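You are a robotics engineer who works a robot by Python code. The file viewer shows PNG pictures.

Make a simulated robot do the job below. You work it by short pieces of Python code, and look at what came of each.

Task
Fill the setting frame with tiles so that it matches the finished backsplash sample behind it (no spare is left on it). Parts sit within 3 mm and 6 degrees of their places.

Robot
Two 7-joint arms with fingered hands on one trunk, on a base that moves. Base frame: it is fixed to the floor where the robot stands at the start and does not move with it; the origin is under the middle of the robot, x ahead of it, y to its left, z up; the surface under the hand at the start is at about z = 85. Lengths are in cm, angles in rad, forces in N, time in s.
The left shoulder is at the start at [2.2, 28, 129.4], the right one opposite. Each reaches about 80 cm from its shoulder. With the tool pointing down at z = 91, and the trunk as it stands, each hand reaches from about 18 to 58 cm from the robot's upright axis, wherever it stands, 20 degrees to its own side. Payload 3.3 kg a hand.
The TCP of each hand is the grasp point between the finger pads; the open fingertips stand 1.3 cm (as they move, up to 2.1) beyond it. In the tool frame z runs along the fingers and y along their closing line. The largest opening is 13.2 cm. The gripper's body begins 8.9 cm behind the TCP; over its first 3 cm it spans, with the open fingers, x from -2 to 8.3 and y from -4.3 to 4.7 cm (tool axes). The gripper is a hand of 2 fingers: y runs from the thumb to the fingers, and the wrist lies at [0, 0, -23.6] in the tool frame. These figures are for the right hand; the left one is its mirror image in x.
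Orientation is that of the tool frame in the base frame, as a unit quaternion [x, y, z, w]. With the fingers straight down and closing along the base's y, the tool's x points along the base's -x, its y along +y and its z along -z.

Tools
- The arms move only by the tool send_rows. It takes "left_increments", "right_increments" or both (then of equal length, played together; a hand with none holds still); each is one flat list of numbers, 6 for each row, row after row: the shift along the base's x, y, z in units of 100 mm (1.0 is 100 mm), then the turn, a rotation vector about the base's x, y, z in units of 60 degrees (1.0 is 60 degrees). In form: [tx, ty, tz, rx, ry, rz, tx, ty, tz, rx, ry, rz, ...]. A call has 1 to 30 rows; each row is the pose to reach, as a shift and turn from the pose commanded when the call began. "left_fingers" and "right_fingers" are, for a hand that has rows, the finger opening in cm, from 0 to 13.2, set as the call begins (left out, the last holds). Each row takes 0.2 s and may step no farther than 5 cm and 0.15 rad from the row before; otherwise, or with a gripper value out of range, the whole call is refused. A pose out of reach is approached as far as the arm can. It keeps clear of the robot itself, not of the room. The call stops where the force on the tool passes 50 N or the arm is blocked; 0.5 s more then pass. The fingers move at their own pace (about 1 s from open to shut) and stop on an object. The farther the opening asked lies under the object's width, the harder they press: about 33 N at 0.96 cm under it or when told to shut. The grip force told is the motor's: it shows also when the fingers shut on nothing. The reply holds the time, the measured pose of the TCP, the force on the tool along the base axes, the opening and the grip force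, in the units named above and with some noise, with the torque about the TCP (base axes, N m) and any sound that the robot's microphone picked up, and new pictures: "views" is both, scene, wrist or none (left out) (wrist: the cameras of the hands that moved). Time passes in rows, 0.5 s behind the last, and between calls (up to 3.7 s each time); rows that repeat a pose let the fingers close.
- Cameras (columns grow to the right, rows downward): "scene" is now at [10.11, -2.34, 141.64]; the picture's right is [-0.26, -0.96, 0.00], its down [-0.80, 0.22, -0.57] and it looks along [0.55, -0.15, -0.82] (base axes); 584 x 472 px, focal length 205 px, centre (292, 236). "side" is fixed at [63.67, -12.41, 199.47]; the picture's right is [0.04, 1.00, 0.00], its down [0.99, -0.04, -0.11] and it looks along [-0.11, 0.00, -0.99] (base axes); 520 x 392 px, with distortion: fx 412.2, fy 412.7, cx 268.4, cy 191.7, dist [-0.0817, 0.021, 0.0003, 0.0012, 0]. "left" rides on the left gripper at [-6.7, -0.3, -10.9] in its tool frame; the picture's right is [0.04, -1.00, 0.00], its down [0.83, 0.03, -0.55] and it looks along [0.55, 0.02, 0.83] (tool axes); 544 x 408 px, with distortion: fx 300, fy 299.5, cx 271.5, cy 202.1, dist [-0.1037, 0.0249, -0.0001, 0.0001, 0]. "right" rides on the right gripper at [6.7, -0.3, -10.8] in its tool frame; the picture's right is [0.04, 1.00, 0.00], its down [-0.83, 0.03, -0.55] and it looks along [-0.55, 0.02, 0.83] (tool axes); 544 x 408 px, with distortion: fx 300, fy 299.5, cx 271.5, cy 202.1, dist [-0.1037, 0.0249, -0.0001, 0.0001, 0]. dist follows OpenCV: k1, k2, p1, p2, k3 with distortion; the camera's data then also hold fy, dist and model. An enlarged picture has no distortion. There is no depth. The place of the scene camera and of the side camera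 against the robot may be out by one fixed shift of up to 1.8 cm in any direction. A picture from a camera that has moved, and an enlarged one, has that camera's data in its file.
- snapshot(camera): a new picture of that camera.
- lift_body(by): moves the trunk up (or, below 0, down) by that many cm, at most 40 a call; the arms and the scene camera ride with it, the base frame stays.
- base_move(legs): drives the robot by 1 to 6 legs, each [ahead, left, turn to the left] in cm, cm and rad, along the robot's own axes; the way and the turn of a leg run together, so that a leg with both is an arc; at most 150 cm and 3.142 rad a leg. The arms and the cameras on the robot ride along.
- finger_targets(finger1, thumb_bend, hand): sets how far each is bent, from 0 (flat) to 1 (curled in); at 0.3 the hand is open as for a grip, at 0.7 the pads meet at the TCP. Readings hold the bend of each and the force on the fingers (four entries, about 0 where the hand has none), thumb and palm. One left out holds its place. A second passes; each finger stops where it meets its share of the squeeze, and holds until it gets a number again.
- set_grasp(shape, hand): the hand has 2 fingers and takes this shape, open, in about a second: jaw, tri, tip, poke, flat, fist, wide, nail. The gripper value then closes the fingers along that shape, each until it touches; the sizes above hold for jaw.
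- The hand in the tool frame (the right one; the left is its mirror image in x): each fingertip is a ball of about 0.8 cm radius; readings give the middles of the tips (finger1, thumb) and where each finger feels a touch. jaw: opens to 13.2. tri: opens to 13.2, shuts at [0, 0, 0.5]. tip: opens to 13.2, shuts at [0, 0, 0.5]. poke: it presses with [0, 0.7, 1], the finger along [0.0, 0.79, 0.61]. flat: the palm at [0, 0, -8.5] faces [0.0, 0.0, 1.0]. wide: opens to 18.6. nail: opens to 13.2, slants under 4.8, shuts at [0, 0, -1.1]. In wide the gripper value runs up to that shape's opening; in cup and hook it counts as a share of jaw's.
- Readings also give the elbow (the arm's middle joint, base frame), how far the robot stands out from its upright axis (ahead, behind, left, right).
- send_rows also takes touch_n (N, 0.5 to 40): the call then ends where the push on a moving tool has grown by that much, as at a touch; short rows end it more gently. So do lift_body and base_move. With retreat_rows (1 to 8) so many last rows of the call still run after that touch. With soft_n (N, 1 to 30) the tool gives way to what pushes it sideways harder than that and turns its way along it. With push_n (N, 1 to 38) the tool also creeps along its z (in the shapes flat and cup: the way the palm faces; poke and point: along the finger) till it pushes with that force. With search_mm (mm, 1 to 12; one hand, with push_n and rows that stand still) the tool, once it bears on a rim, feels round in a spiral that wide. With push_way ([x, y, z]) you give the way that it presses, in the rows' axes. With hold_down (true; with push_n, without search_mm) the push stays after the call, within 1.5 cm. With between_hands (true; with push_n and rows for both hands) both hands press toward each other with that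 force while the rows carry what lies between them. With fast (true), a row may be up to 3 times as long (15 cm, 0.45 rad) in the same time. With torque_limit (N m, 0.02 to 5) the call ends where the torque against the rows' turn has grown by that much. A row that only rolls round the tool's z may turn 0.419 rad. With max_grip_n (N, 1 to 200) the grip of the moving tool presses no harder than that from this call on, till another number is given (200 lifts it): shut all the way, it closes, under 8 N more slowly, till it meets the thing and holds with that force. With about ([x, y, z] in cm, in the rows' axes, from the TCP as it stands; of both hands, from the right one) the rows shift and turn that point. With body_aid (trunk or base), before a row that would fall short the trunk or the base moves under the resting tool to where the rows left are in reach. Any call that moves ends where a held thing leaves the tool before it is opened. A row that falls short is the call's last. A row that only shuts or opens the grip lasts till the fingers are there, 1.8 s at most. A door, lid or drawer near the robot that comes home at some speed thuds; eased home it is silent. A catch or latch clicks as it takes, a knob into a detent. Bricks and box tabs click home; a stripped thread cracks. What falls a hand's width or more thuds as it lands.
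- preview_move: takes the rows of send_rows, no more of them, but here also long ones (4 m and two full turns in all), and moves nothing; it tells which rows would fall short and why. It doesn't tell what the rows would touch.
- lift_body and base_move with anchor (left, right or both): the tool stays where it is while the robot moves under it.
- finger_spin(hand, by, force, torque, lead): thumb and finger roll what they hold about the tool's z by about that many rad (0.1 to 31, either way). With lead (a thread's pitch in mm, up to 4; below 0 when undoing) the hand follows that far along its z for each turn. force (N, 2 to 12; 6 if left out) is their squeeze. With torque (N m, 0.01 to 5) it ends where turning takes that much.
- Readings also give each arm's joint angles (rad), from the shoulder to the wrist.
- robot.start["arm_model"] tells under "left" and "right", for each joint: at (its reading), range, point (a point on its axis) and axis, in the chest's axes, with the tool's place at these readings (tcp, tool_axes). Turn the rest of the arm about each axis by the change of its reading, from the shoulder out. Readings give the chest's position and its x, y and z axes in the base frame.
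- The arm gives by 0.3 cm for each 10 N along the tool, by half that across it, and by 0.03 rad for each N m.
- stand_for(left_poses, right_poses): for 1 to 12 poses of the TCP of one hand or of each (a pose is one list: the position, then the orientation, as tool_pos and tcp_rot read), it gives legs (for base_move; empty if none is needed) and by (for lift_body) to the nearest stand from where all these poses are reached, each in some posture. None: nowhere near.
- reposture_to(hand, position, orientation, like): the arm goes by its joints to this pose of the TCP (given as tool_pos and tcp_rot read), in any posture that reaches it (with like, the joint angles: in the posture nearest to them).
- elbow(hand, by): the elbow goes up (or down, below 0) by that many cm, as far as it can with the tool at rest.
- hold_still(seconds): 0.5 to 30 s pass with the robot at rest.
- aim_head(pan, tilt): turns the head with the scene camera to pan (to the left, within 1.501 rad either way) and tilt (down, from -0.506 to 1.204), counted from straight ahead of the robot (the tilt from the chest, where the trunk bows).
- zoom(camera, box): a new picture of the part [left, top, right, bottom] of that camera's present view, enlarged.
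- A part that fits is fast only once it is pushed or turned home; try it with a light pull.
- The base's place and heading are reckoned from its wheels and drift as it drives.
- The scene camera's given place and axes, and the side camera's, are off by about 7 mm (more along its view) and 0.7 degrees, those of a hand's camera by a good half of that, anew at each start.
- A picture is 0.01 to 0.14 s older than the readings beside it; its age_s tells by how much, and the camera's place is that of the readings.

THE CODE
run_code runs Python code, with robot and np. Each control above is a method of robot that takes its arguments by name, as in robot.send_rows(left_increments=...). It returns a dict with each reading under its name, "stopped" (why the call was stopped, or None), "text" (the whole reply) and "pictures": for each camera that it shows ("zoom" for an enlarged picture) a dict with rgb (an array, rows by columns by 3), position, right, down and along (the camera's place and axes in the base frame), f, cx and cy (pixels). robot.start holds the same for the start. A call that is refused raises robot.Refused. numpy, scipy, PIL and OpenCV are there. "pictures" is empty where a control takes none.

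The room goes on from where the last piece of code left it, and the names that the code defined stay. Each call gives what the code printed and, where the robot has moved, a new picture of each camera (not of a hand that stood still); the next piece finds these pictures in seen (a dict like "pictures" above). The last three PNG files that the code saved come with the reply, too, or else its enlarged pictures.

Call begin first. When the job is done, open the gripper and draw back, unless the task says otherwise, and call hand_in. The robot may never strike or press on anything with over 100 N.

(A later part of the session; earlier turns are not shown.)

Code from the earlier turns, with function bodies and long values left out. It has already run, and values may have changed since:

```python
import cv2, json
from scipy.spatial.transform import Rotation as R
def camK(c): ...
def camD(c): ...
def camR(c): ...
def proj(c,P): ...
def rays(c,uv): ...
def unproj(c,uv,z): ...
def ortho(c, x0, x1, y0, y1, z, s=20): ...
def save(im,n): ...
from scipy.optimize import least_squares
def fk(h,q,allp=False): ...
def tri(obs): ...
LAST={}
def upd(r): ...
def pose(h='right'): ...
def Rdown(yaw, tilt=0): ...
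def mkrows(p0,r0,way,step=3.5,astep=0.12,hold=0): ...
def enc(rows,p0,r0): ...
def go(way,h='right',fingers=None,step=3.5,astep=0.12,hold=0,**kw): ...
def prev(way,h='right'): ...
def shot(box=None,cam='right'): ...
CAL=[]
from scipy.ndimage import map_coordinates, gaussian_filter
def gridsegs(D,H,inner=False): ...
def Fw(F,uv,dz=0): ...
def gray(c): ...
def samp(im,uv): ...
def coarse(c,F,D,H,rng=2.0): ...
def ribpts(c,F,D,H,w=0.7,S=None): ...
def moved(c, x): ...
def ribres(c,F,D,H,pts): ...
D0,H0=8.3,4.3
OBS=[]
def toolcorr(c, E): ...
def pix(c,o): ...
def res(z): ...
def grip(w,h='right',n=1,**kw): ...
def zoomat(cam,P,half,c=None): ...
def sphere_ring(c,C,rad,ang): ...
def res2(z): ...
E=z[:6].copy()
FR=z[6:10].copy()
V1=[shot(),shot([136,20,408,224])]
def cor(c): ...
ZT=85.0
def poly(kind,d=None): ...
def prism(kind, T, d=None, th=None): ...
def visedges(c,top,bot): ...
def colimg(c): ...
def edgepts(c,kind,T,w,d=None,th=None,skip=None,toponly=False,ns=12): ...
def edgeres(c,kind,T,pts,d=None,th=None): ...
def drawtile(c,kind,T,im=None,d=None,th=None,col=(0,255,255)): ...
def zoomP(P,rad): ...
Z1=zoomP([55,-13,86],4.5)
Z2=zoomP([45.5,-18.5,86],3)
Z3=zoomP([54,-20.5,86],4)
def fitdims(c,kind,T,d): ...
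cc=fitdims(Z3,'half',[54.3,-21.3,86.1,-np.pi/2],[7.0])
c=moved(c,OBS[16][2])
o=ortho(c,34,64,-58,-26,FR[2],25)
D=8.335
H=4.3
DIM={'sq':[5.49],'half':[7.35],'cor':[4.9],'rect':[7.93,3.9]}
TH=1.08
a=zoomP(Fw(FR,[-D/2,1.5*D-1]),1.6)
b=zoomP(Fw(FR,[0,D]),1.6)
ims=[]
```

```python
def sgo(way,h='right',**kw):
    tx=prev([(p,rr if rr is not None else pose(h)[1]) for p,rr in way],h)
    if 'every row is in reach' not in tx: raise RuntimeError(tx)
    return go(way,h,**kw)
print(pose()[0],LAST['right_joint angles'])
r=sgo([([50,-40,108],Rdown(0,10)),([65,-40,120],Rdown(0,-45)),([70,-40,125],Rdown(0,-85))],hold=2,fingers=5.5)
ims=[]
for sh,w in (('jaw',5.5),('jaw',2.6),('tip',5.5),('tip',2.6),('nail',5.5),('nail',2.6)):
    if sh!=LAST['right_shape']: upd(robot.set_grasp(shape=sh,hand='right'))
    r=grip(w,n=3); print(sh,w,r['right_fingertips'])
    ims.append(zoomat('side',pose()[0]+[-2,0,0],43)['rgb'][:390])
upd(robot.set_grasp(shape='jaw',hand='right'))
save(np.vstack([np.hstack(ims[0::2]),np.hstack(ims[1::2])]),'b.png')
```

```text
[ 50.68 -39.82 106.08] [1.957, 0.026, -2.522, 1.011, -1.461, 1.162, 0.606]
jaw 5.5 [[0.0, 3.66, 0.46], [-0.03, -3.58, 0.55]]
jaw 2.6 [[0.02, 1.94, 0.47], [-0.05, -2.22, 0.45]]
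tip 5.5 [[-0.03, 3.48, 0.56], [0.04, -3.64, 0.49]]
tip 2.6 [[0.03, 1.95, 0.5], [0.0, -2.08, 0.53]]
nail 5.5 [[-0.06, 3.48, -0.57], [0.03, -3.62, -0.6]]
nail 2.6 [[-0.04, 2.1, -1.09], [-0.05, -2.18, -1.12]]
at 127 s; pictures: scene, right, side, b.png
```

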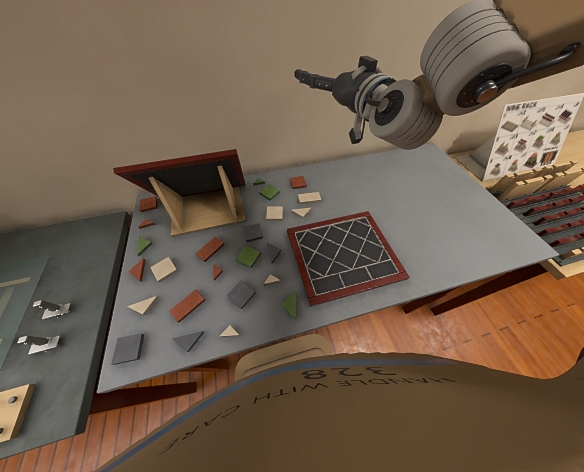

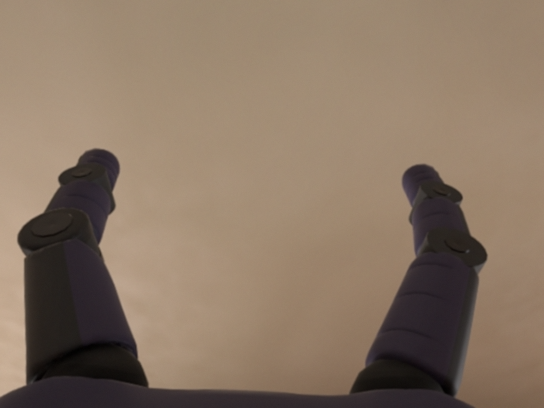

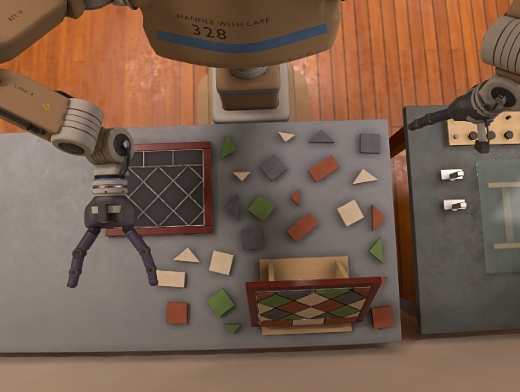

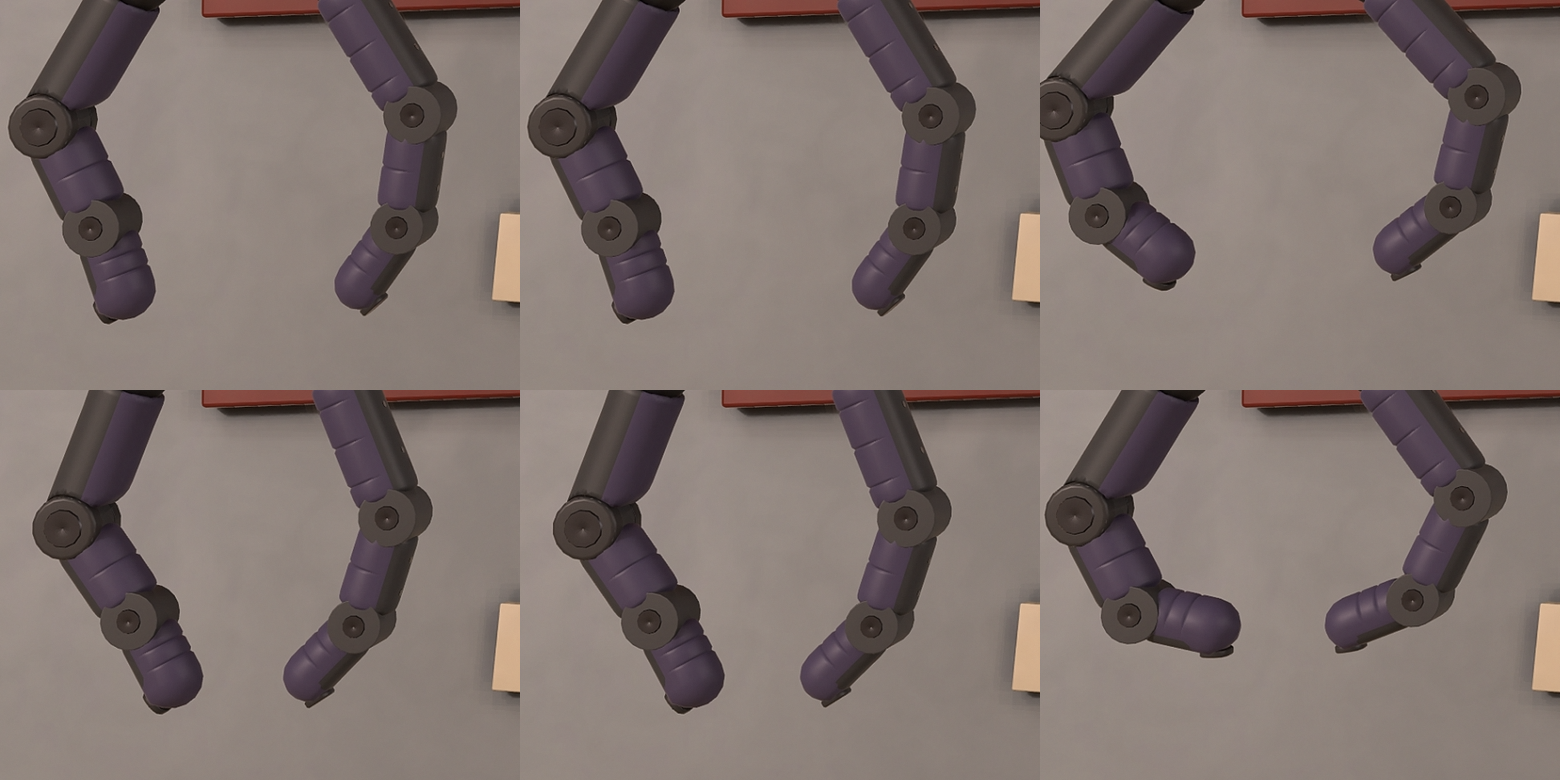

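```python
k22=np.radians(22.5); rH=D/2*(np.sqrt(2)-1); rC=D/2*(2-np.sqrt(2))/2
PK={ # name: kind,colour,u,v,yaw(deg, apex direction)
'hFL':('half','gray',D-rH,D/2,180),'hFR':('half','green',D-rH,-D/2,180),
'hNL':('half','green',-D+rH,D/2,0),'hNR':('half','gray',-D+rH,-D/2,0),
'hL':('half','cream',0,1.5*D-rH,-90),'hR':('half','cream',0,-1.5*D+rH,90),
'cFL':('cor','red',D-rC,1.5*D-rC,45),'cFR':('cor','red',D-rC,-1.5*D+rC,-45),
'cNL':('cor','cream',-D+rC,1.5*D-rC,135),'cNR':('cor','cream',-D+rC,-1.5*D+rC,-135),
'mL':('sq','red',0,D/2,45),'mR':('sq','red',0,-D/2,45),
'fL':('sq','green',D/2,D,45),'fM':('sq','cream',D/2,0,45),'fR':('sq','gray',D/2,-D,45),
'nL':('sq','gray',-D/2,D,45),'nM':('sq','cream',-D/2,0,45),'nR':('sq','green',-D/2,-D,45),
'rL':('rect','red',-D-H/2,D,0),'rM':('rect','cream',-D-H/2,0,0),'rR':('rect','red',-D-H/2,-D,0)}
DONE=[]
def rot2(a): return np.array([[np.cos(a),-np.sin(a)],[np.sin(a),np.cos(a)]])
def grasps(kind):
    # (tcp xy in tile frame, hand yaw relative to tile in deg, width)
    if kind=='sq': return [(np.zeros(2),a,DIM['sq'][0]) for a in(0,90,180,270)]
    if kind=='rect': return [(np.zeros(2),a,DIM['rect'][0 if a%180==0 else 1]) for a in(0,90,180,270)]
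    P=poly(kind); G=P.mean(0); out=[]
    for A in P[1:]:
        b=-A/np.linalg.norm(A); s=(G-A)@b; p=A+b*(s-.8*np.sin(k22)); w=2*(s*np.tan(k22)+.8*np.cos(k22))-1.6
        a=np.degrees(np.arctan2(b[1],b[0])); out+=[(p,a,w),(p,a+180,w)]
    return out
def yawof(rr): 
    x=rr.apply([0,1,0]); return np.degrees(np.arctan2(-x[0],x[1]))
def wrap(a,lo=-180): return (a-lo)%360+lo
def fskip(c):
    tips=np.array(LAST['right_fingertips']); pts=[]
    for t,s in zip(tips,(1,-1)):
        a=t; b=t+[0,s*1.1,-1.6]; e=np.array([0,s*(4.3+.3*abs(t[1])),-4.2]); f=np.array([0,s*2.8,-8.5])
        for u,v in((a,b),(b,e),(e,f)): pts+=[u+(v-u)*k for k in np.linspace(0,1,6)]
    W=c['tp']+c['tr'].apply(np.array(pts))-c['position']; rad=np.r_[[1.02]*2,[1.2]*16,[1.02]*2,[1.2]*16]
    def sk(c_,p,q):
        d=p-c['position']; d=d/np.linalg.norm(d); return (np.linalg.norm(np.cross(W,d),axis=1)<rad).any()
    return sk
def coarsetile(c,kind,T,rng=1.2,arng=12,skip=None):
    im=colimg(c); k=c['f']/np.linalg.norm(np.array(T[:3])-c['position'])
    sm=gaussian_filter(im,(.05*k,.05*k,0)); gy,gx=np.gradient(sm,axis=(0,1)); best=(-1,)
    st=.1; g=np.arange(-rng,rng+.01,st); SH=np.stack(np.meshgrid(g,g),-1).reshape(-1,2)
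    for da in np.arange(-arng,arng+.1,3):
        T2=np.array(T,float); T2[3]+=np.radians(da); tb=prism(kind,T2); P=[];N=[]
        for lv,i,j,ty in visedges(c,*tb):
            t=np.linspace(.1,.9,8)[:,None]; p=tb[lv][i]*(1-t)+tb[lv][j]*t; uv=proj(c,p); e=uv[-1]-uv[0]; e/=np.linalg.norm(e)
            for a in p:
                if skip is None or not skip(c,a,None): P.append(a);N.append([-e[1],e[0]])
        P=np.array(P);N=np.array(N); UV=proj(c,P[None]+np.c_[SH,np.zeros(len(SH))][:,None])
        v=np.sqrt(sum((samp(gx[...,q],UV)*N[:,0]+samp(gy[...,q],UV)*N[:,1])**2 for q in range(3)))
        sc=np.nansum(np.sqrt(v),1)/len(P); i=sc.argmax()
        if sc[i]>best[0]: T3=T2.copy(); T3[:2]+=SH[i]; best=(sc[i],T3)
    return best[1]
def fittile(c,kind,T,free=(0,1,3),rng=1.2,arng=12,sig=None,toponly=False):
    sk=fskip(c); T=np.array(T,float); T0=T.copy(); free=list(free)
    if rng>0: T=coarsetile(c,kind,T,rng,arng,sk)
    k=c['f']/np.linalg.norm(T[:3]-c['position'])
    for w in (.2,.14,.09,.07):
        pts=edgepts(c,kind,T,max(2.5,round(w*k*2)/2),skip=sk,toponly=toponly)
        def f(x):
            U=T.copy(); U[free]=x; rr=edgeres(c,kind,U,pts)
            return rr if sig is None else np.r_[rr,(U-T0)/np.array(sig)*.04]
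        s=least_squares(f,T[free],loss='soft_l1',f_scale=.02); T[free]=s.x
    return T,(len(pts),round(float(np.median(np.abs(s.fun[:len(pts)]))),3))
def graspfor(kind,T,gi):
    p,a,w=grasps(kind)[gi]; return T[:2]+rot2(T[3])@p, wrap(np.degrees(T[3])+a,-100), w
def options(kind,T,pk):
    for gi,(p,a,w) in enumerate(grasps(kind)): print(gi,'pick yaw',round(wrap(np.degrees(T[3])+a,-100)),'place yaw',round(wrap(PK[pk][4]+a,-100)),'w',round(w,2))
T=np.array([54.613,-21.465,ZT+TH,-1.581]); options('half',T,'hFL'); options('half',T,'hNR')
r=sgo([([62,-40,115],Rdown(0,-40)),([52,-35,102],Rdown(0))],hold=1)
```

```text
0 pick yaw 202 place yaw 112 w 3.08
1 pick yaw 22 place yaw -68 w 3.08
2 pick yaw -23 place yaw 248 w 3.08
3 pick yaw 157 place yaw 68 w 3.08
0 pick yaw 202 place yaw -68 w 3.08
1 pick yaw 22 place yaw 112 w 3.08
2 pick yaw -23 place yaw 68 w 3.08
3 pick yaw 157 place yaw 248 w 3.08
at 131 s; pictures: scene, right, side
```

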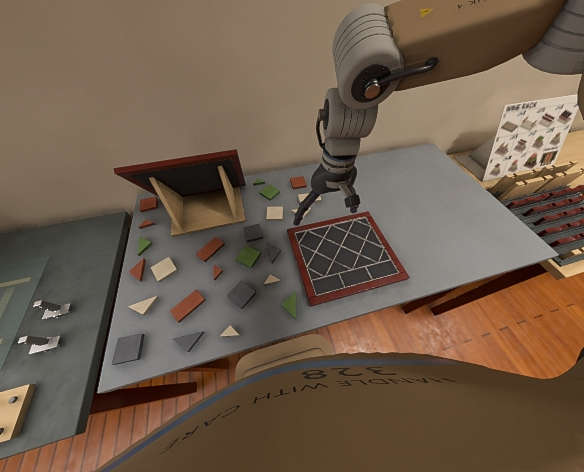

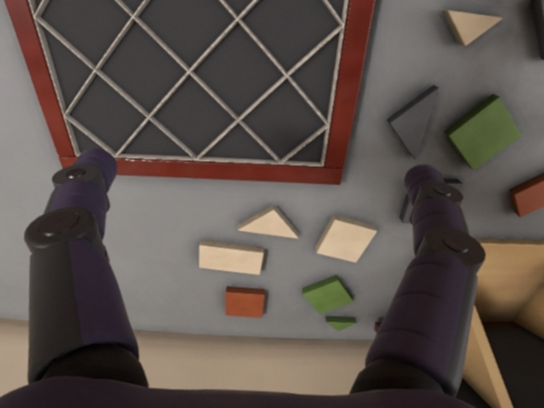

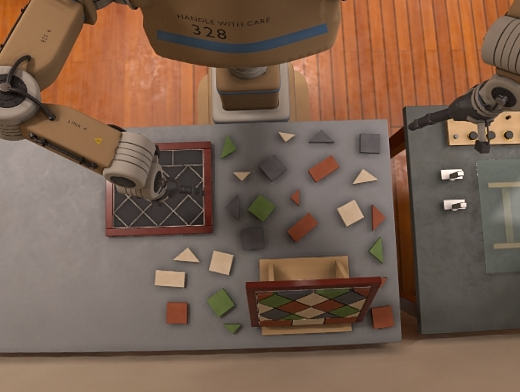

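```python
def heading(): return np.degrees(LAST['robot x, y, heading'][2])
def curyaw():
    y=yawof(pose()[1]); est=heading()+np.degrees(1.2-LAST['right_joint angles'][6])
    return est+wrap(y-est)
def path(pts):
    # pts: (pos,yaw) with unwrapped yaw
    p0=pose()[0]; y0=curyaw(); way=[]
    for p,y in pts:
        p=np.array(p,float); n=int(abs(y-y0)//90+1)
        way+=[(p0+(p-p0)*i/n,Rdown(y0+(y-y0)*i/n)) for i in range(1,n+1)]; p0,y0=p,y
    return way
def look(kind,T,rng=1.2,arng=12,**kw):
    c=zoomP(np.array(T[:3])-[0,0,.4],{'sq':4.6,'half':4.4,'cor':3.4,'rect':5}[kind]+rng*.5)
    T2,q=fittile(c,kind,T,rng=rng,arng=arng,**kw); return T2,q,c
def near(y,ref): return ref+wrap(y-ref)
kind='half'; gi=2
p,y,w=graspfor(kind,T,gi)
r=sgo(path([([*p,92],y)]),fingers=w+1.2,hold=3)
T,q,c=look(kind,T); print(T,q); a=drawtile(c,kind,T)
p,y,w=graspfor(kind,T,gi)
r=sgo(path([([*p,88.2],y)]),hold=3)
T,q,c=look(kind,T,rng=.4,arng=3); print(T,q,pose()[0]); b=drawtile(c,kind,T)
save(np.hstack([a,b]),'a.png')
```

```text
[ 55.696 -20.494  86.08   -1.581] (12, 0.023)
[ 53.004 -23.267  86.08   -1.577] (7, 0.003) [ 55.45 -20.65  88.22]
at 135 s; pictures: scene, right, side, a.png
```

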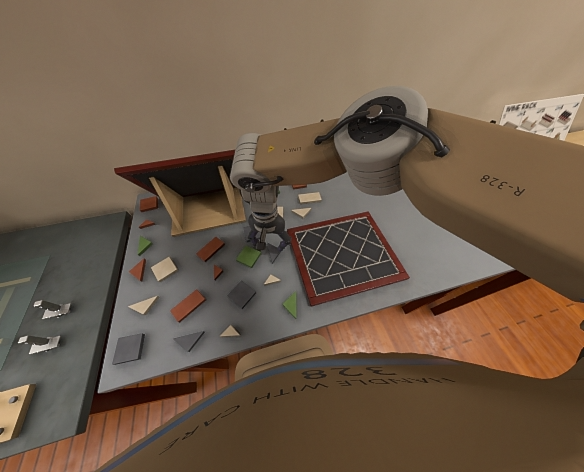

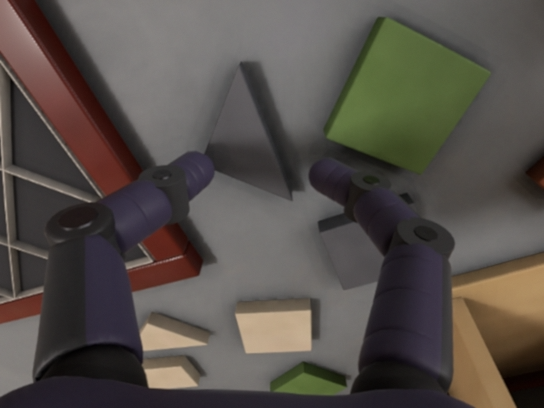

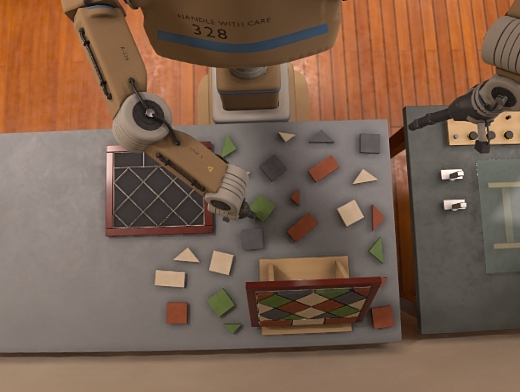

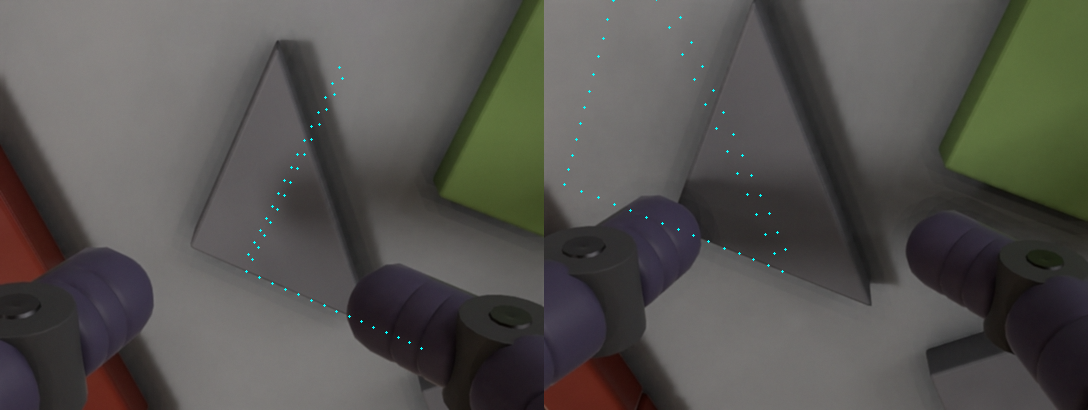

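```python
T=np.array([54.613,-21.465,ZT+TH,-1.581]); p,y,w=graspfor(kind,T,gi)
r=sgo(path([([55.4,-20.7,90],y),([*p,90],y)]),hold=3,fingers=7)
c=zoomP(T[:3]-[0,0,.4],5)
im=gaussian_filter(c['rgb'].astype(float),(1,1,0)); L=np.log(im+5)
f1=L[...,0]-L[...,1]; f2=L[...,2]-L[...,1]; f0=L.mean(2)
def nm(a,s): return np.clip(128+(a-np.median(a))*s,0,255).astype(np.uint8)
gm=np.hypot(*np.gradient(f0))
save(np.vstack([np.hstack([drawtile(c,kind,T),np.dstack([nm(f1,1500)]*3)]),np.hstack([np.dstack([nm(f2,1500)]*3),np.dstack([np.clip(gm*6000,0,255).astype(np.uint8)]*3)])]),'a.png')
```

```text
at 136 s; pictures: scene, right, side, a.png
```

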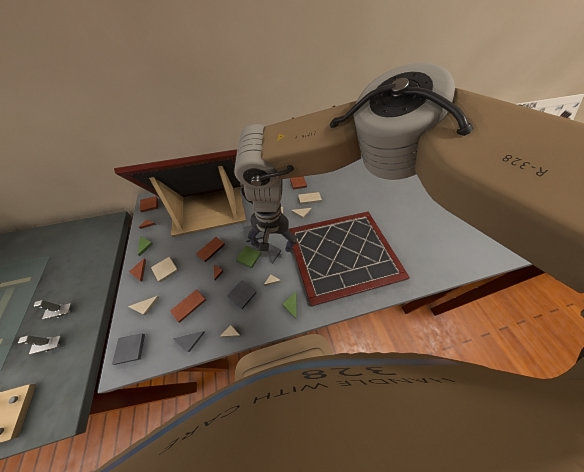

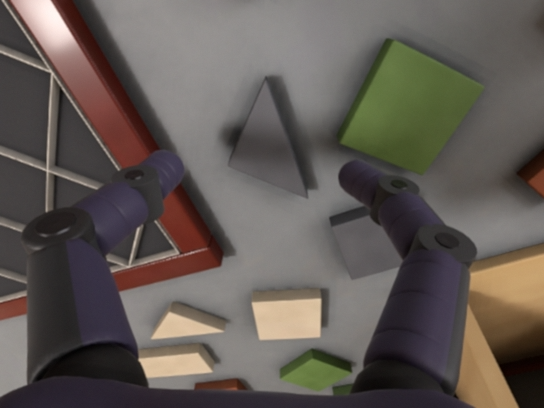

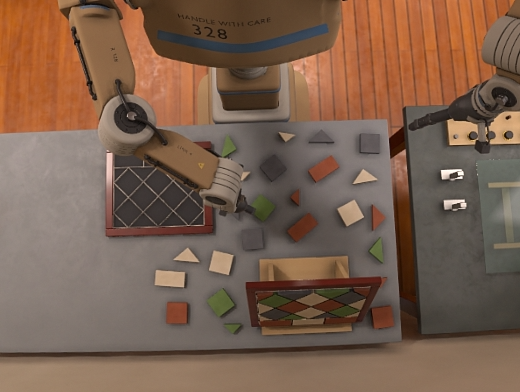

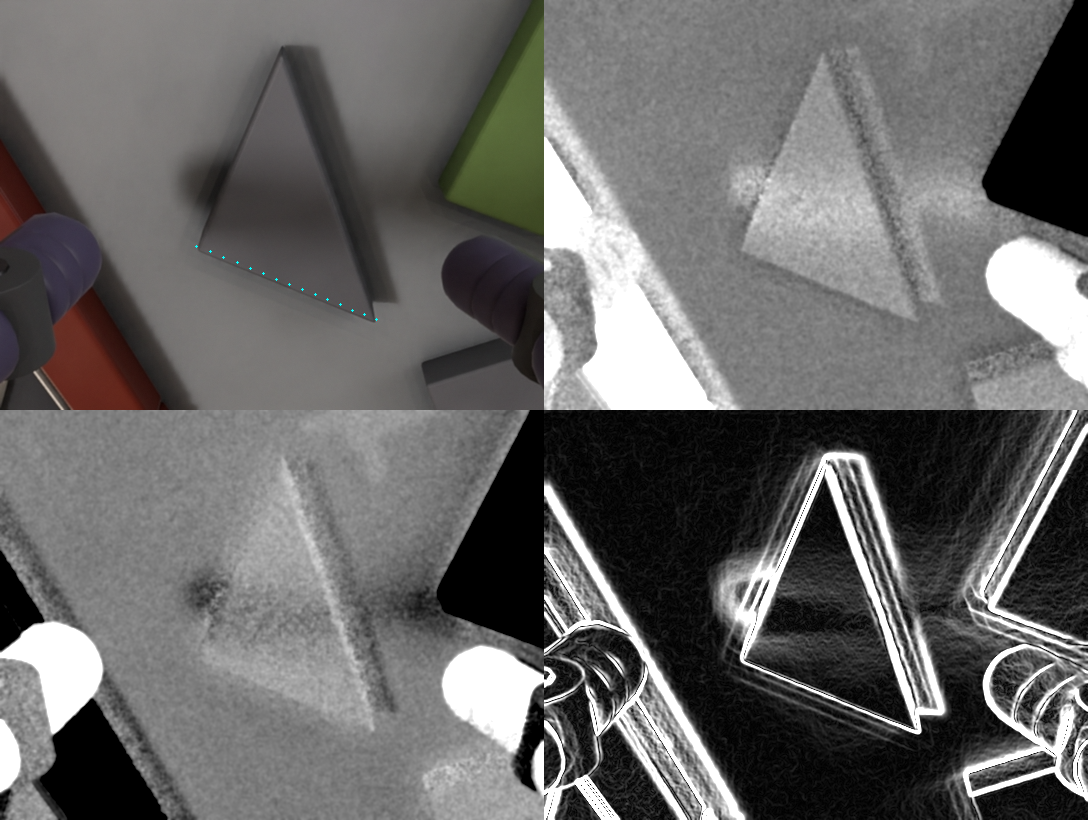

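```python
def visedges(c,top,bot):
    n=len(top); out=[]
    for i in range(n):
        j=(i+1)%n; nn=np.cross(top[j]-top[i],top[i]-bot[i]); nn/=np.linalg.norm(nn)
        v=np.array(c['position'])-(top[i]+top[j])/2; cs=nn@v/np.linalg.norm(v)
        if cs<0.02: out.append((0,i,j,'sil'))
        elif cs>0.16: out+= [(0,i,j,'crease'),(1,i,j,'bot')]
        else: out.append((0,i,j,'thin'))
    return out
def colimg(c):
    if '_c' not in c: c['_c']=100*np.log(gaussian_filter(c['rgb'].astype(float),(.7,.7,0))+30)
    return c['_c']
def edgepts(c,kind,T,w,d=None,th=None,skip=None,toponly=False,ns=12):
    tb=prism(kind,T,d,th); im=colimg(c); out=[]; o=np.arange(-w,w+.01,.5); cen=proj(c,tb[0].mean(0))
    for lv,i,j,ty in visedges(c,*tb):
        if toponly and lv==1: continue
        t=np.linspace(.1,.9,ns)[:,None]; P=tb[lv][i]*(1-t)+tb[lv][j]*t; uv=proj(c,P)
        e=uv[-1]-uv[0]; e/=np.linalg.norm(e); nn=np.array([-e[1],e[0]])
        if nn@(uv.mean(0)-cen)<0: nn=-nn
        lim=w
        if ty in('crease','bot'):
            lim=min(w,max(1.5,.5*abs((proj(c,(tb[0][i]+tb[0][j])/2)-proj(c,(tb[1][i]+tb[1][j])/2))@nn)))
        for p,q in zip(P,uv):
            if skip is not None and skip(c,p,q): continue
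            U=q+o[None,:,None]*nn+np.array([-3,-1,1,3])[:,None,None]*e
            pr=np.stack([samp(im[...,k],U).mean(0) for k in range(3)],-1)
            if np.isnan(pr).any(): continue
            g=np.linalg.norm(np.gradient(pr,axis=0),axis=1)
            pk=[k for k in range(1,len(o)-1) if g[k]>=g[k-1] and g[k]>g[k+1] and abs(o[k])<=lim and g[k]>.6]
            if not pk: continue
            k=max(pk,key=lambda k:g[k])
            if ty=='thin': k=min(kk for kk in pk if g[kk]>.45*g[k])
            s=.5*(g[k-1]-g[k+1])/(g[k-1]-2*g[k]+g[k+1]-1e-9)
            out.append((lv,i,j,*(q+nn*(o[k]+.5*s))))
    return np.array(out).reshape(-1,5)
def coarsetile(c,kind,T,rng=1.2,arng=12,skip=None):
    im=colimg(c); k=c['f']/np.linalg.norm(np.array(T[:3])-c['position'])
    gy,gx=np.gradient(im,axis=(0,1)); m=np.sqrt((gx**2+gy**2).sum(2)); wgt=1/(m+3)**2
    J=[gaussian_filter(a.sum(2)*wgt,.06*k) for a in(gx*gx,gx*gy,gy*gy)]; best=(-1e9,)
    g=np.arange(-rng,rng+.01,.1); SH=np.stack(np.meshgrid(g,g),-1).reshape(-1,2)
    for da in np.arange(-arng,arng+.1,2.5) if arng>0 else [0]:
        T2=np.array(T,float); T2[3]+=np.radians(da); tb=prism(kind,T2); P=[];N=[]
        for lv,i,j,ty in visedges(c,*tb):
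            t=np.linspace(.08,.92,10)[:,None]; p=tb[lv][i]*(1-t)+tb[lv][j]*t; uv=proj(c,p); e=uv[-1]-uv[0]; e/=np.linalg.norm(e)
            for a in p:
                if skip is None or not skip(c,a,None): P.append(a);N.append([-e[1],e[0]])
        P=np.array(P);N=np.array(N); UV=proj(c,P[None]+np.c_[SH,np.zeros(len(SH))][:,None])
        a,b,d=[samp(j,UV) for j in J]
        v=(a-d)*(N[:,0]**2-N[:,1]**2)+4*b*N[:,0]*N[:,1]
        sc=np.nansum(np.sqrt(np.maximum(v,0)),1)/len(P); i=sc.argmax()
        if sc[i]>best[0]: T3=T2.copy(); T3[:2]+=SH[i]; best=(sc[i],T3)
    return best[1]
ims=[]
for dT in ([0,0,0,0],[.8,-.7,0,.1],[-.9,.6,0,-.12]):
    T2,q=fittile(c,kind,T+dT); print(T2,q)
ims.append(drawtile(c,kind,T2)); T=T2
p,y,w=graspfor(kind,T,gi)
r=sgo(path([([*p,88.2],y)]),hold=3,fingers=w+1.2)
T,q,c=look(kind,T,rng=.4,arng=2.5); print(T,q,pose()[0]); ims.append(drawtile(c,kind,T))
save(np.hstack(ims),'a.png')
```

```text
[ 54.741 -21.512  86.08   -1.582] (36, 0.004)
[ 54.741 -21.512  86.08   -1.582] (36, 0.004)
[ 54.741 -21.512  86.08   -1.582] (36, 0.004)
[ 54.592 -21.485  86.08   -1.586] (36, 0.015) [ 54.33 -21.3   88.29]
at 137 s; pictures: scene, right, side, a.png
```

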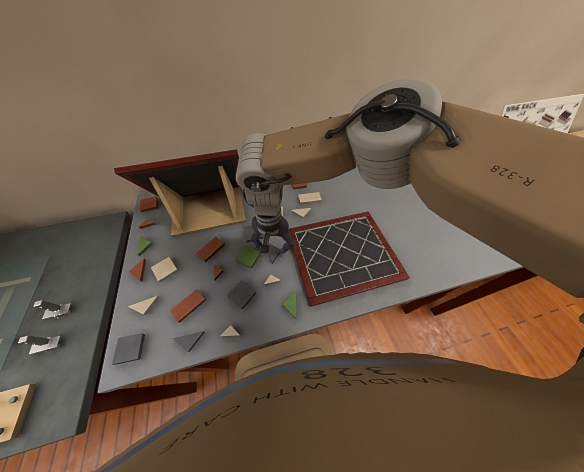

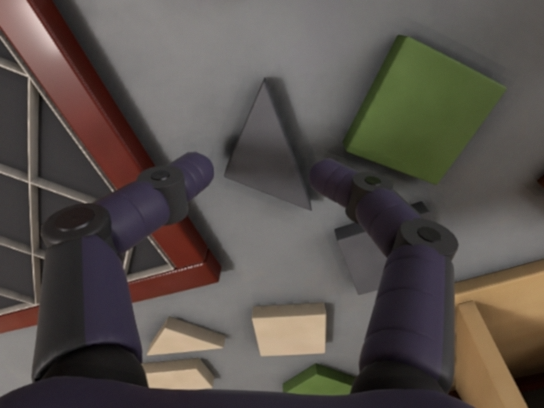

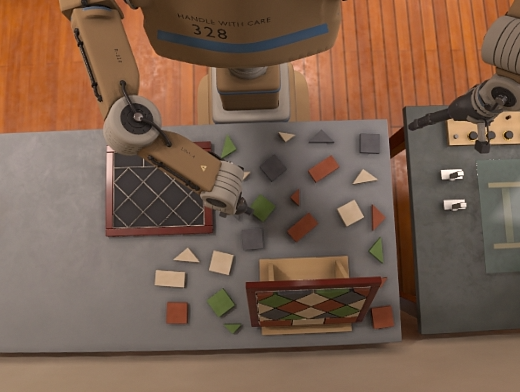

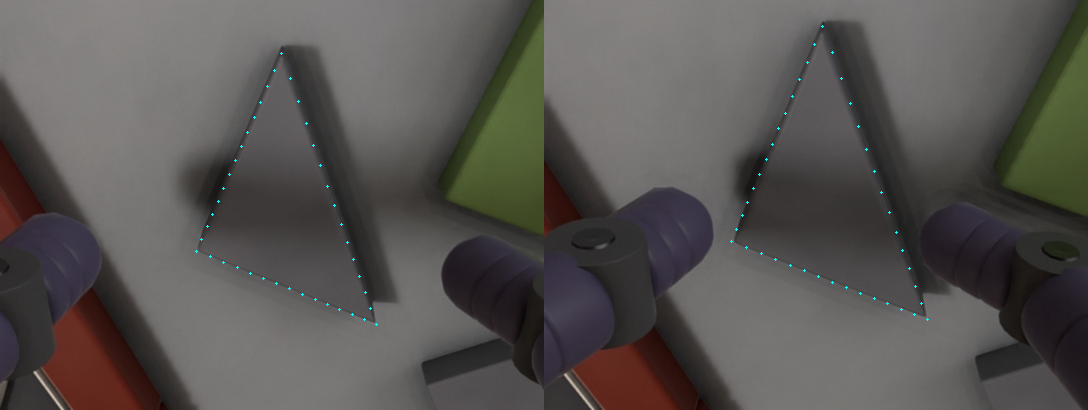

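```python
def brief(r=None,h='right'):
    print('pos',LAST[h+'_tool_pos'],'F',LAST[h+'_force'],'w',LAST[h+'_gripper_width'],'gf',LAST[h+'_finger_force'],'ff',LAST[h+'_finger forces'],'tips',LAST[h+'_fingertips'], r.get(h+'_touch') if r else '')
def dz(d,step=.12,**kw):
    p,rr=pose(); return go([(p+[0,0,d],rr)],step=step,**kw)
p,y,w=graspfor(kind,T,gi)
r=go(path([([*p,88.0],y),([*p,87.0],y)]),step=.5,hold=1); brief(r)
r=dz(-1.0,step=.08,touch_n=2); brief(r)
r=grip(0,n=5,max_grip_n=6); brief(r); print(r['stopped'])
a=zoomP(T[:3],4.4)
r=dz(2,step=.4,hold=2); brief(r)
b=zoomP(T[:3]+[0,0,2],4.4)
save(np.hstack([drawtile(a,kind,T),drawtile(b,kind,T+[0,0,2,0])]),'a.png')
```

```text
pos [54.21, -21.24, 86.98] F [-0.2, -0.3, -0.1] w 4.32 gf 0.1 ff [0.0, 0.0, 0.0, 0.0, 0.1, 0.0] tips [[-0.01, 3.04, 0.51], [0.02, -2.9, 0.52]] None
STOP stopped in row 10 (right hand): the force on the tool changed by as much as was asked; the commanded pose now lies on the row's line, as far along as the tool got
pos [54.12, -21.22, 86.47] F [0.1, 0.5, -0.2] w 4.32 gf 0.0 ff [0.1, 0.0, 0.0, 0.0, 0.0, 0.0] tips [[-0.01, 3.04, 0.51], [0.02, -2.9, 0.52]] None
pos [54.11, -21.23, 86.49] F [0.0, 0.4, 0.2] w 2.47 gf 5.5 ff [2.4, 0.0, 0.1, 0.0, 2.4, 0.1] tips [[-0.01, 1.81, 0.43], [0.02, -1.66, 0.36]] [[-0.22, 1.25, 0.4], [-0.34, -1.06, 0.45]]
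None
STOP stopped in row 4 (right hand): the held thing left the tool; the commanded pose is now the measured one
pos [54.13, -21.26, 87.37] F [0.3, 0.0, 0.1] w 0.6 gf 0.1 ff [0.6, 0.0, 0.1, 0.0, 0.7, 0.0] tips [[-0.02, 1.27, 0.49], [-0.06, -1.08, 0.51]] [[-0.19, 0.78, 1.26], [-0.11, -0.74, 1.11]]
at 144 s; pictures: scene, right, side, a.png
```

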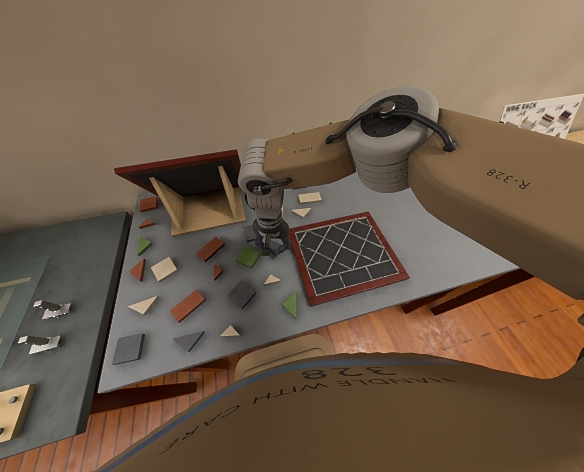

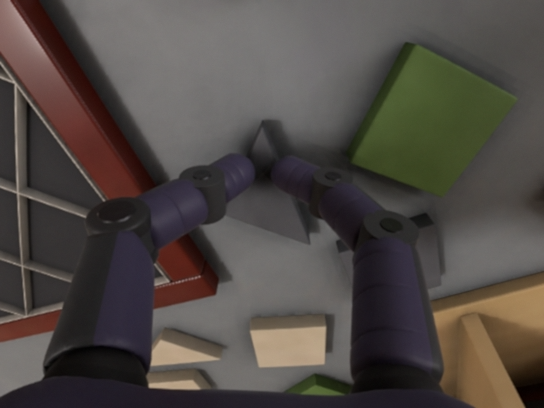

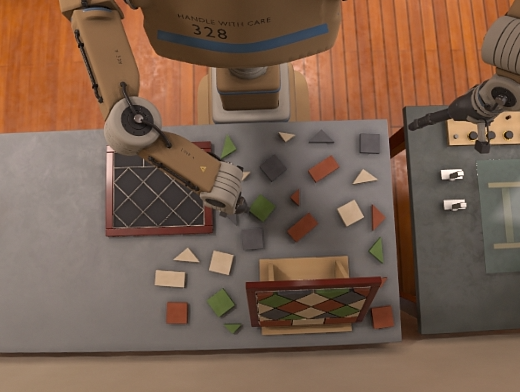

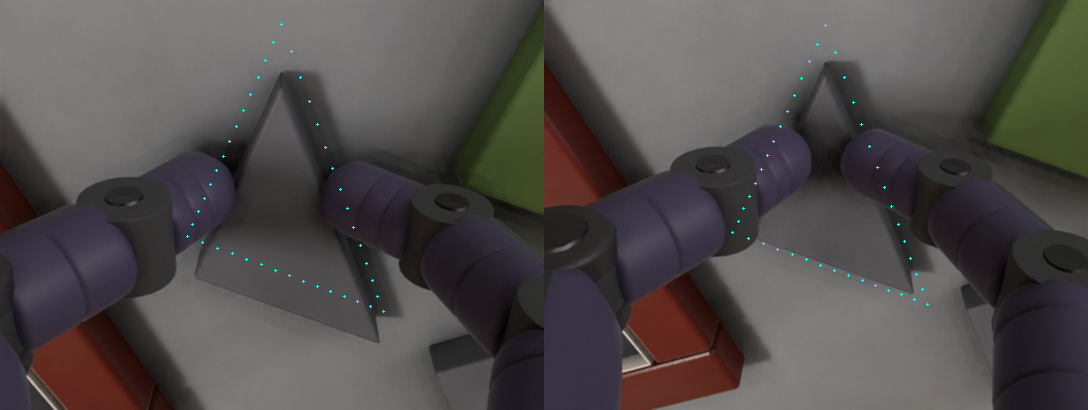

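```python
r=grip(5.5,n=2); r=dz(2.5,step=.6,hold=2)
T,q,c=look(kind,T+[.8,-.3,0,0],rng=1.2,arng=10); print(T,q); ims=[drawtile(c,kind,T)]
def grasps(kind):
    if kind=='sq': return [(np.zeros(2),a,DIM['sq'][0]) for a in(0,90,180,270)]
    if kind=='rect': return [(np.zeros(2),a,DIM['rect'][0 if a%180==0 else 1]) for a in(0,90,180,270)]
    P=poly(kind); m=np.array([(P[0,0]+P[1,0])/2-.02,0]); w=P[0,0]-P[1,0]-.04
    return [(m,90,w),(m,270,w)]   # 0: thumb on the apex, 1: finger on the apex
options(kind,T,'hNR'); options(kind,T,'hFL')
gi=0; p,y,w=graspfor(kind,T,gi)
r=sgo(path([([*p,88.3],y)]),hold=3,fingers=w+1.0)
T,q,c=look(kind,T,rng=.4,arng=2.5); print(T,q,pose()[0]); ims.append(drawtile(c,kind,T))
save(np.hstack(ims),'a.png')
```

```text
[ 56.066 -22.057  86.08   -1.567] (36, 0.009)
0 pick yaw 0 place yaw 90 w 3.64
1 pick yaw 180 place yaw -90 w 3.64
0 pick yaw 0 place yaw -90 w 3.64
1 pick yaw 180 place yaw 90 w 3.64
[ 56.042 -22.167  86.08   -1.567] (48, 0.006) [ 55.98 -22.44  88.27]
at 148 s; pictures: scene, right, side, a.png
```

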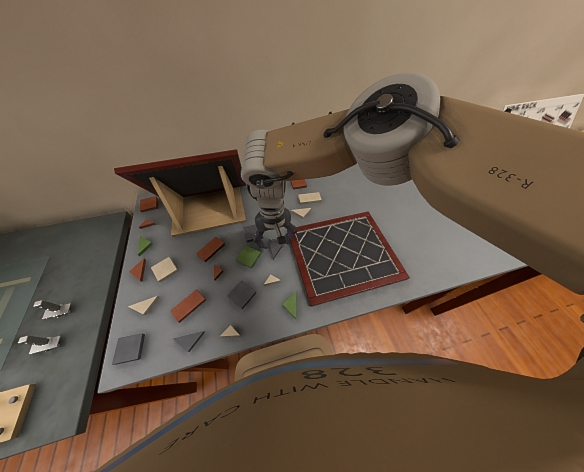

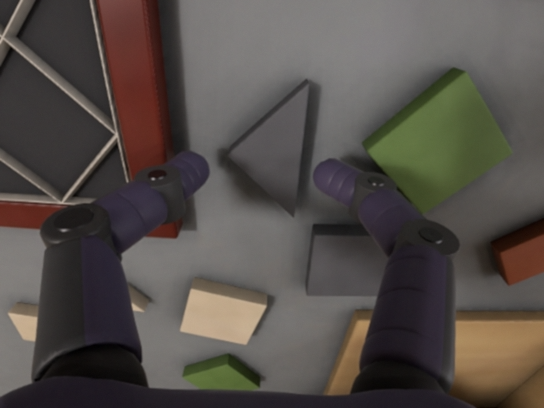

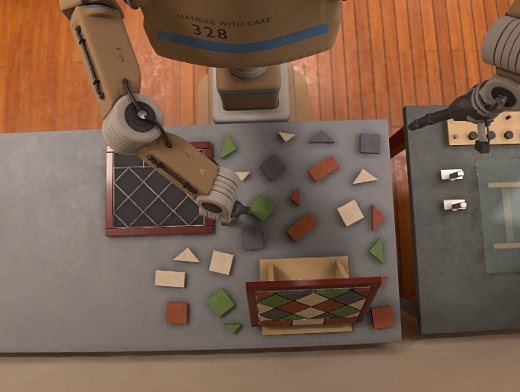

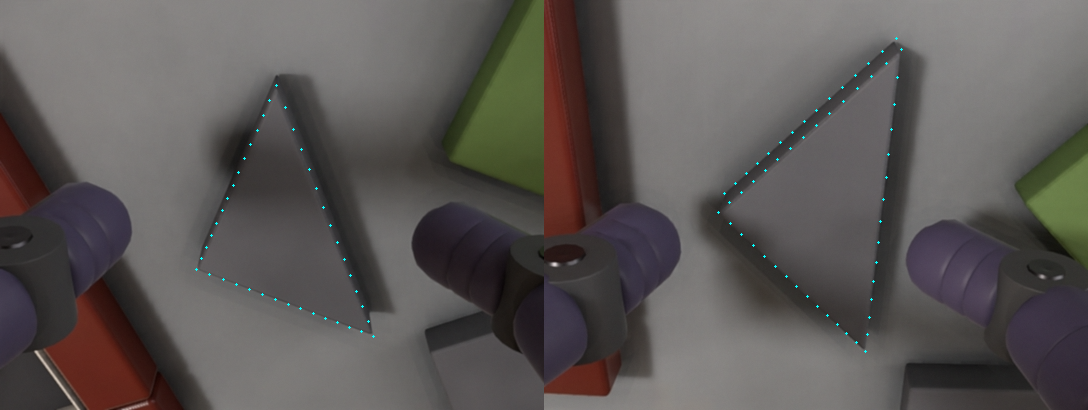

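```python
def inhand(kind,Th,full=True,rng=.3,arng=5):
    # Th: tile pose in tool frame as (p, R); returns world pose fit and new Th
    tp,tr=pose(); pw=tp+tr.apply(Th[0]); Rw=tr*Th[1]
    zz=Rw.apply([0,0,1]); tv=np.cross([0,0,1],zz); tv=tv/(np.linalg.norm(tv)+1e-12)*np.arccos(np.clip(zz[2],-1,1))
    T=np.r_[pw,(R.from_rotvec(tv).inv()*Rw).as_rotvec()[2],tv[:2]]
    T,q,c=look(kind,T,rng=rng,arng=arng,free=range(6),sig=[9,9,.25,9,.1,.1])
    return T,q,c,totool(T)
def totool(T):
    tp,tr=pose(); Q=R.from_euler('z',T[3])
    if len(T)>4: Q=R.from_rotvec([T[4],T[5],0])*Q
    return tr.inv().apply(T[:3]-tp), tr.inv()*Q
def showh(Th): print('in hand',Th[0],'rot',(R.from_quat([0,1,0,0])*Th[1]).as_euler('xyz',degrees=True).round(1))
p,y,w=graspfor(kind,T,gi)
r=go(path([([*p,88.0],y),([*p,87.0],y)]),step=.5,hold=1); brief(r)
r=dz(-1.0,step=.08,touch_n=2); brief(r)
r=grip(0,n=3,max_grip_n=6); brief(r); print(r['stopped'])
T,q,c,Th=inhand(kind,totool(T)); print(T,q); showh(Th); ims=[drawtile(c,kind,T)]
r=dz(.8,step=.3,hold=2); brief(r)
T,q,c,Th=inhand(kind,Th); print(T,q); showh(Th); ims.append(drawtile(c,kind,T))
r=upd(robot.hold_still(seconds=6)); brief(r)
T,q,c,Th=inhand(kind,Th); print(T,q); showh(Th); ims.append(drawtile(c,kind,T))
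save(np.hstack(ims),'a.png')
```

```text
pos [56.03, -22.36, 87.1] F [0.0, -1.2, 0.0] w 4.6 gf 0.0 ff [0.1, 0.0, 0.0, 0.0, 0.0, 0.0] tips [[0.02, 3.09, 0.52], [0.06, -3.25, 0.5]] None
STOP stopped in row 10 (right hand): the force on the tool changed by as much as was asked; the commanded pose now lies on the row's line, as far along as the tool got
pos [56.04, -22.36, 86.45] F [-0.1, -0.1, -0.1] w 4.58 gf 0.2 ff [0.1, 0.1, 0.0, 0.1, 0.0, 0.0] tips [[0.02, 3.09, 0.52], [0.06, -3.25, 0.5]] None
pos [56.04, -22.35, 86.44] F [0.2, -0.1, -0.3] w 3.3 gf 6.2 ff [5.6, 0.1, 0.1, 0.0, 5.4, 0.0] tips [[0.0, 2.54, 0.53], [-0.01, -2.35, 0.45]] [[-0.02, 1.89, 0.49], [0.17, -1.79, 0.49]]
None
[ 56.034 -22.11   85.999  -1.574  -0.007  -0.001] (43, 0.003)
in hand [0.01  0.239 0.442] rot [ -0.4  -0.5 -90.2]
pos [56.09, -22.39, 87.18] F [-0.9, -0.7, -1.1] w 3.3 gf 6.0 ff [5.6, 0.0, 0.1, 0.1, 5.5, 0.0] tips [[0.0, 2.54, 0.53], [-0.01, -2.35, 0.45]] [[-0.04, 1.87, 0.45], [0.14, -1.79, 0.41]]
[ 56.268 -22.048  86.761  -1.579  -0.018  -0.009] (44, 0.005)
in hand [-0.175  0.341  0.421] rot [  0.1  -1.1 -90.4]
pos [56.1, -22.38, 87.18] F [0.4, 0.1, 0.0] w 3.3 gf 6.4 ff [5.5, 0.0, 0.1, 0.0, 5.5, 0.0] tips [[0.0, 2.54, 0.53], [-0.01, -2.35, 0.45]] [[-0.09, 1.86, 0.41], [0.11, -1.78, 0.52]]
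[ 56.268 -22.038  86.764  -1.578  -0.018  -0.01 ] (44, 0.004)
in hand [-0.165  0.341  0.418] rot [  0.1  -1.2 -90.4]
at 160 s; pictures: scene, right, side, a.png
```

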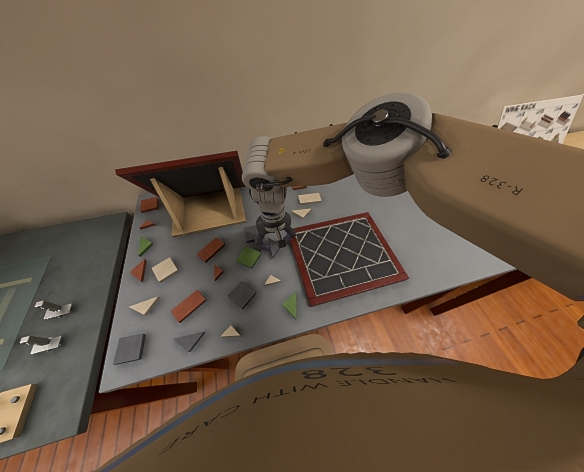

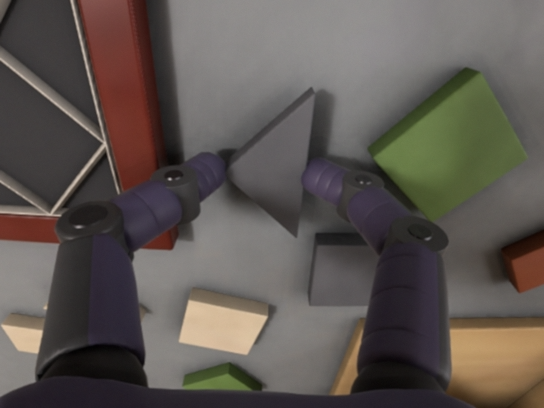

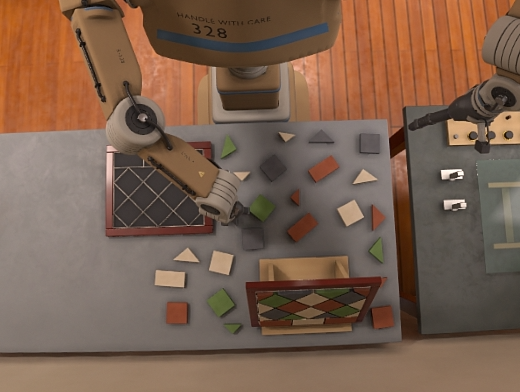

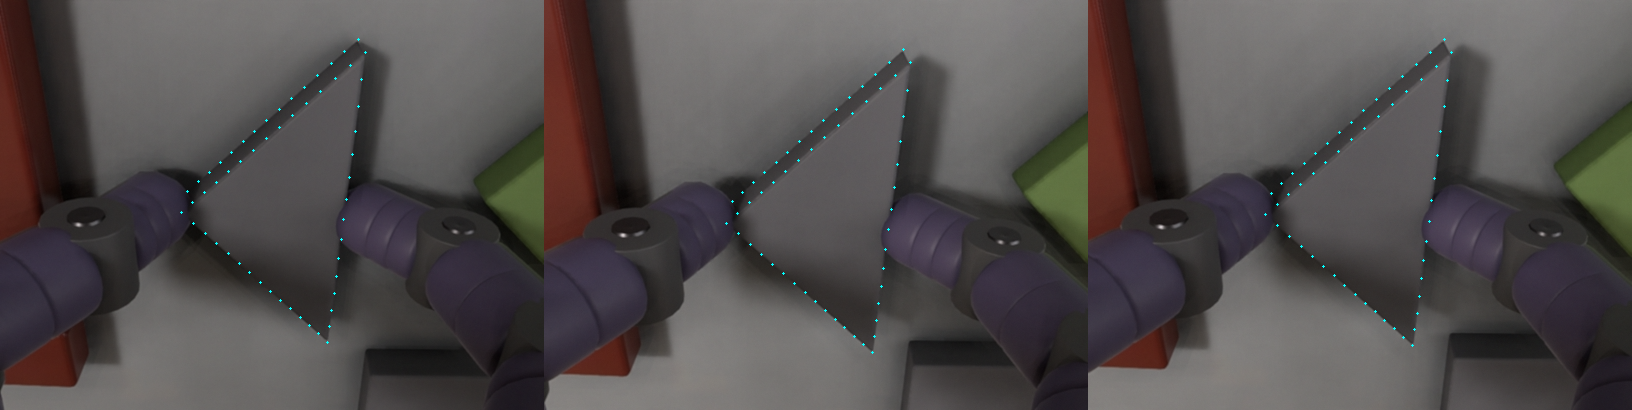

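```python
A=[];B=[]
for pair in CAL:
    for cc in pair:
        A.append(cc['tr'].inv().apply(cc['position']-cc['tp'])); B.append(cc['tr'].inv().as_matrix()@camR(cc).T)
A=np.array(A); print(A.mean(0),A.std(0)); print(A[:8])
Bm=R.from_matrix(np.array(B)).mean(); print((R.from_matrix(np.array(B))*Bm.inv()).as_rotvec().std(0))
print(c['tr'].inv().apply(c['position']-c['tp'])-E[:3])
```

```text
[  6.687  -0.315 -10.811] [0.123 0.098 0.09 ]
[[  6.49   -0.331 -10.806]
 [  6.49   -0.331 -10.806]
 [  6.656  -0.249 -10.727]
 [  6.656  -0.249 -10.727]
 [  6.523  -0.06  -10.87 ]
 [  6.523  -0.06  -10.87 ]
 [  6.69   -0.392 -10.722]
 [  6.69   -0.392 -10.722]]
[0.001 0.001 0.001]
[  6.523  -0.328 -10.893]
at 160 s; pictures: none, as the robot has not moved
```

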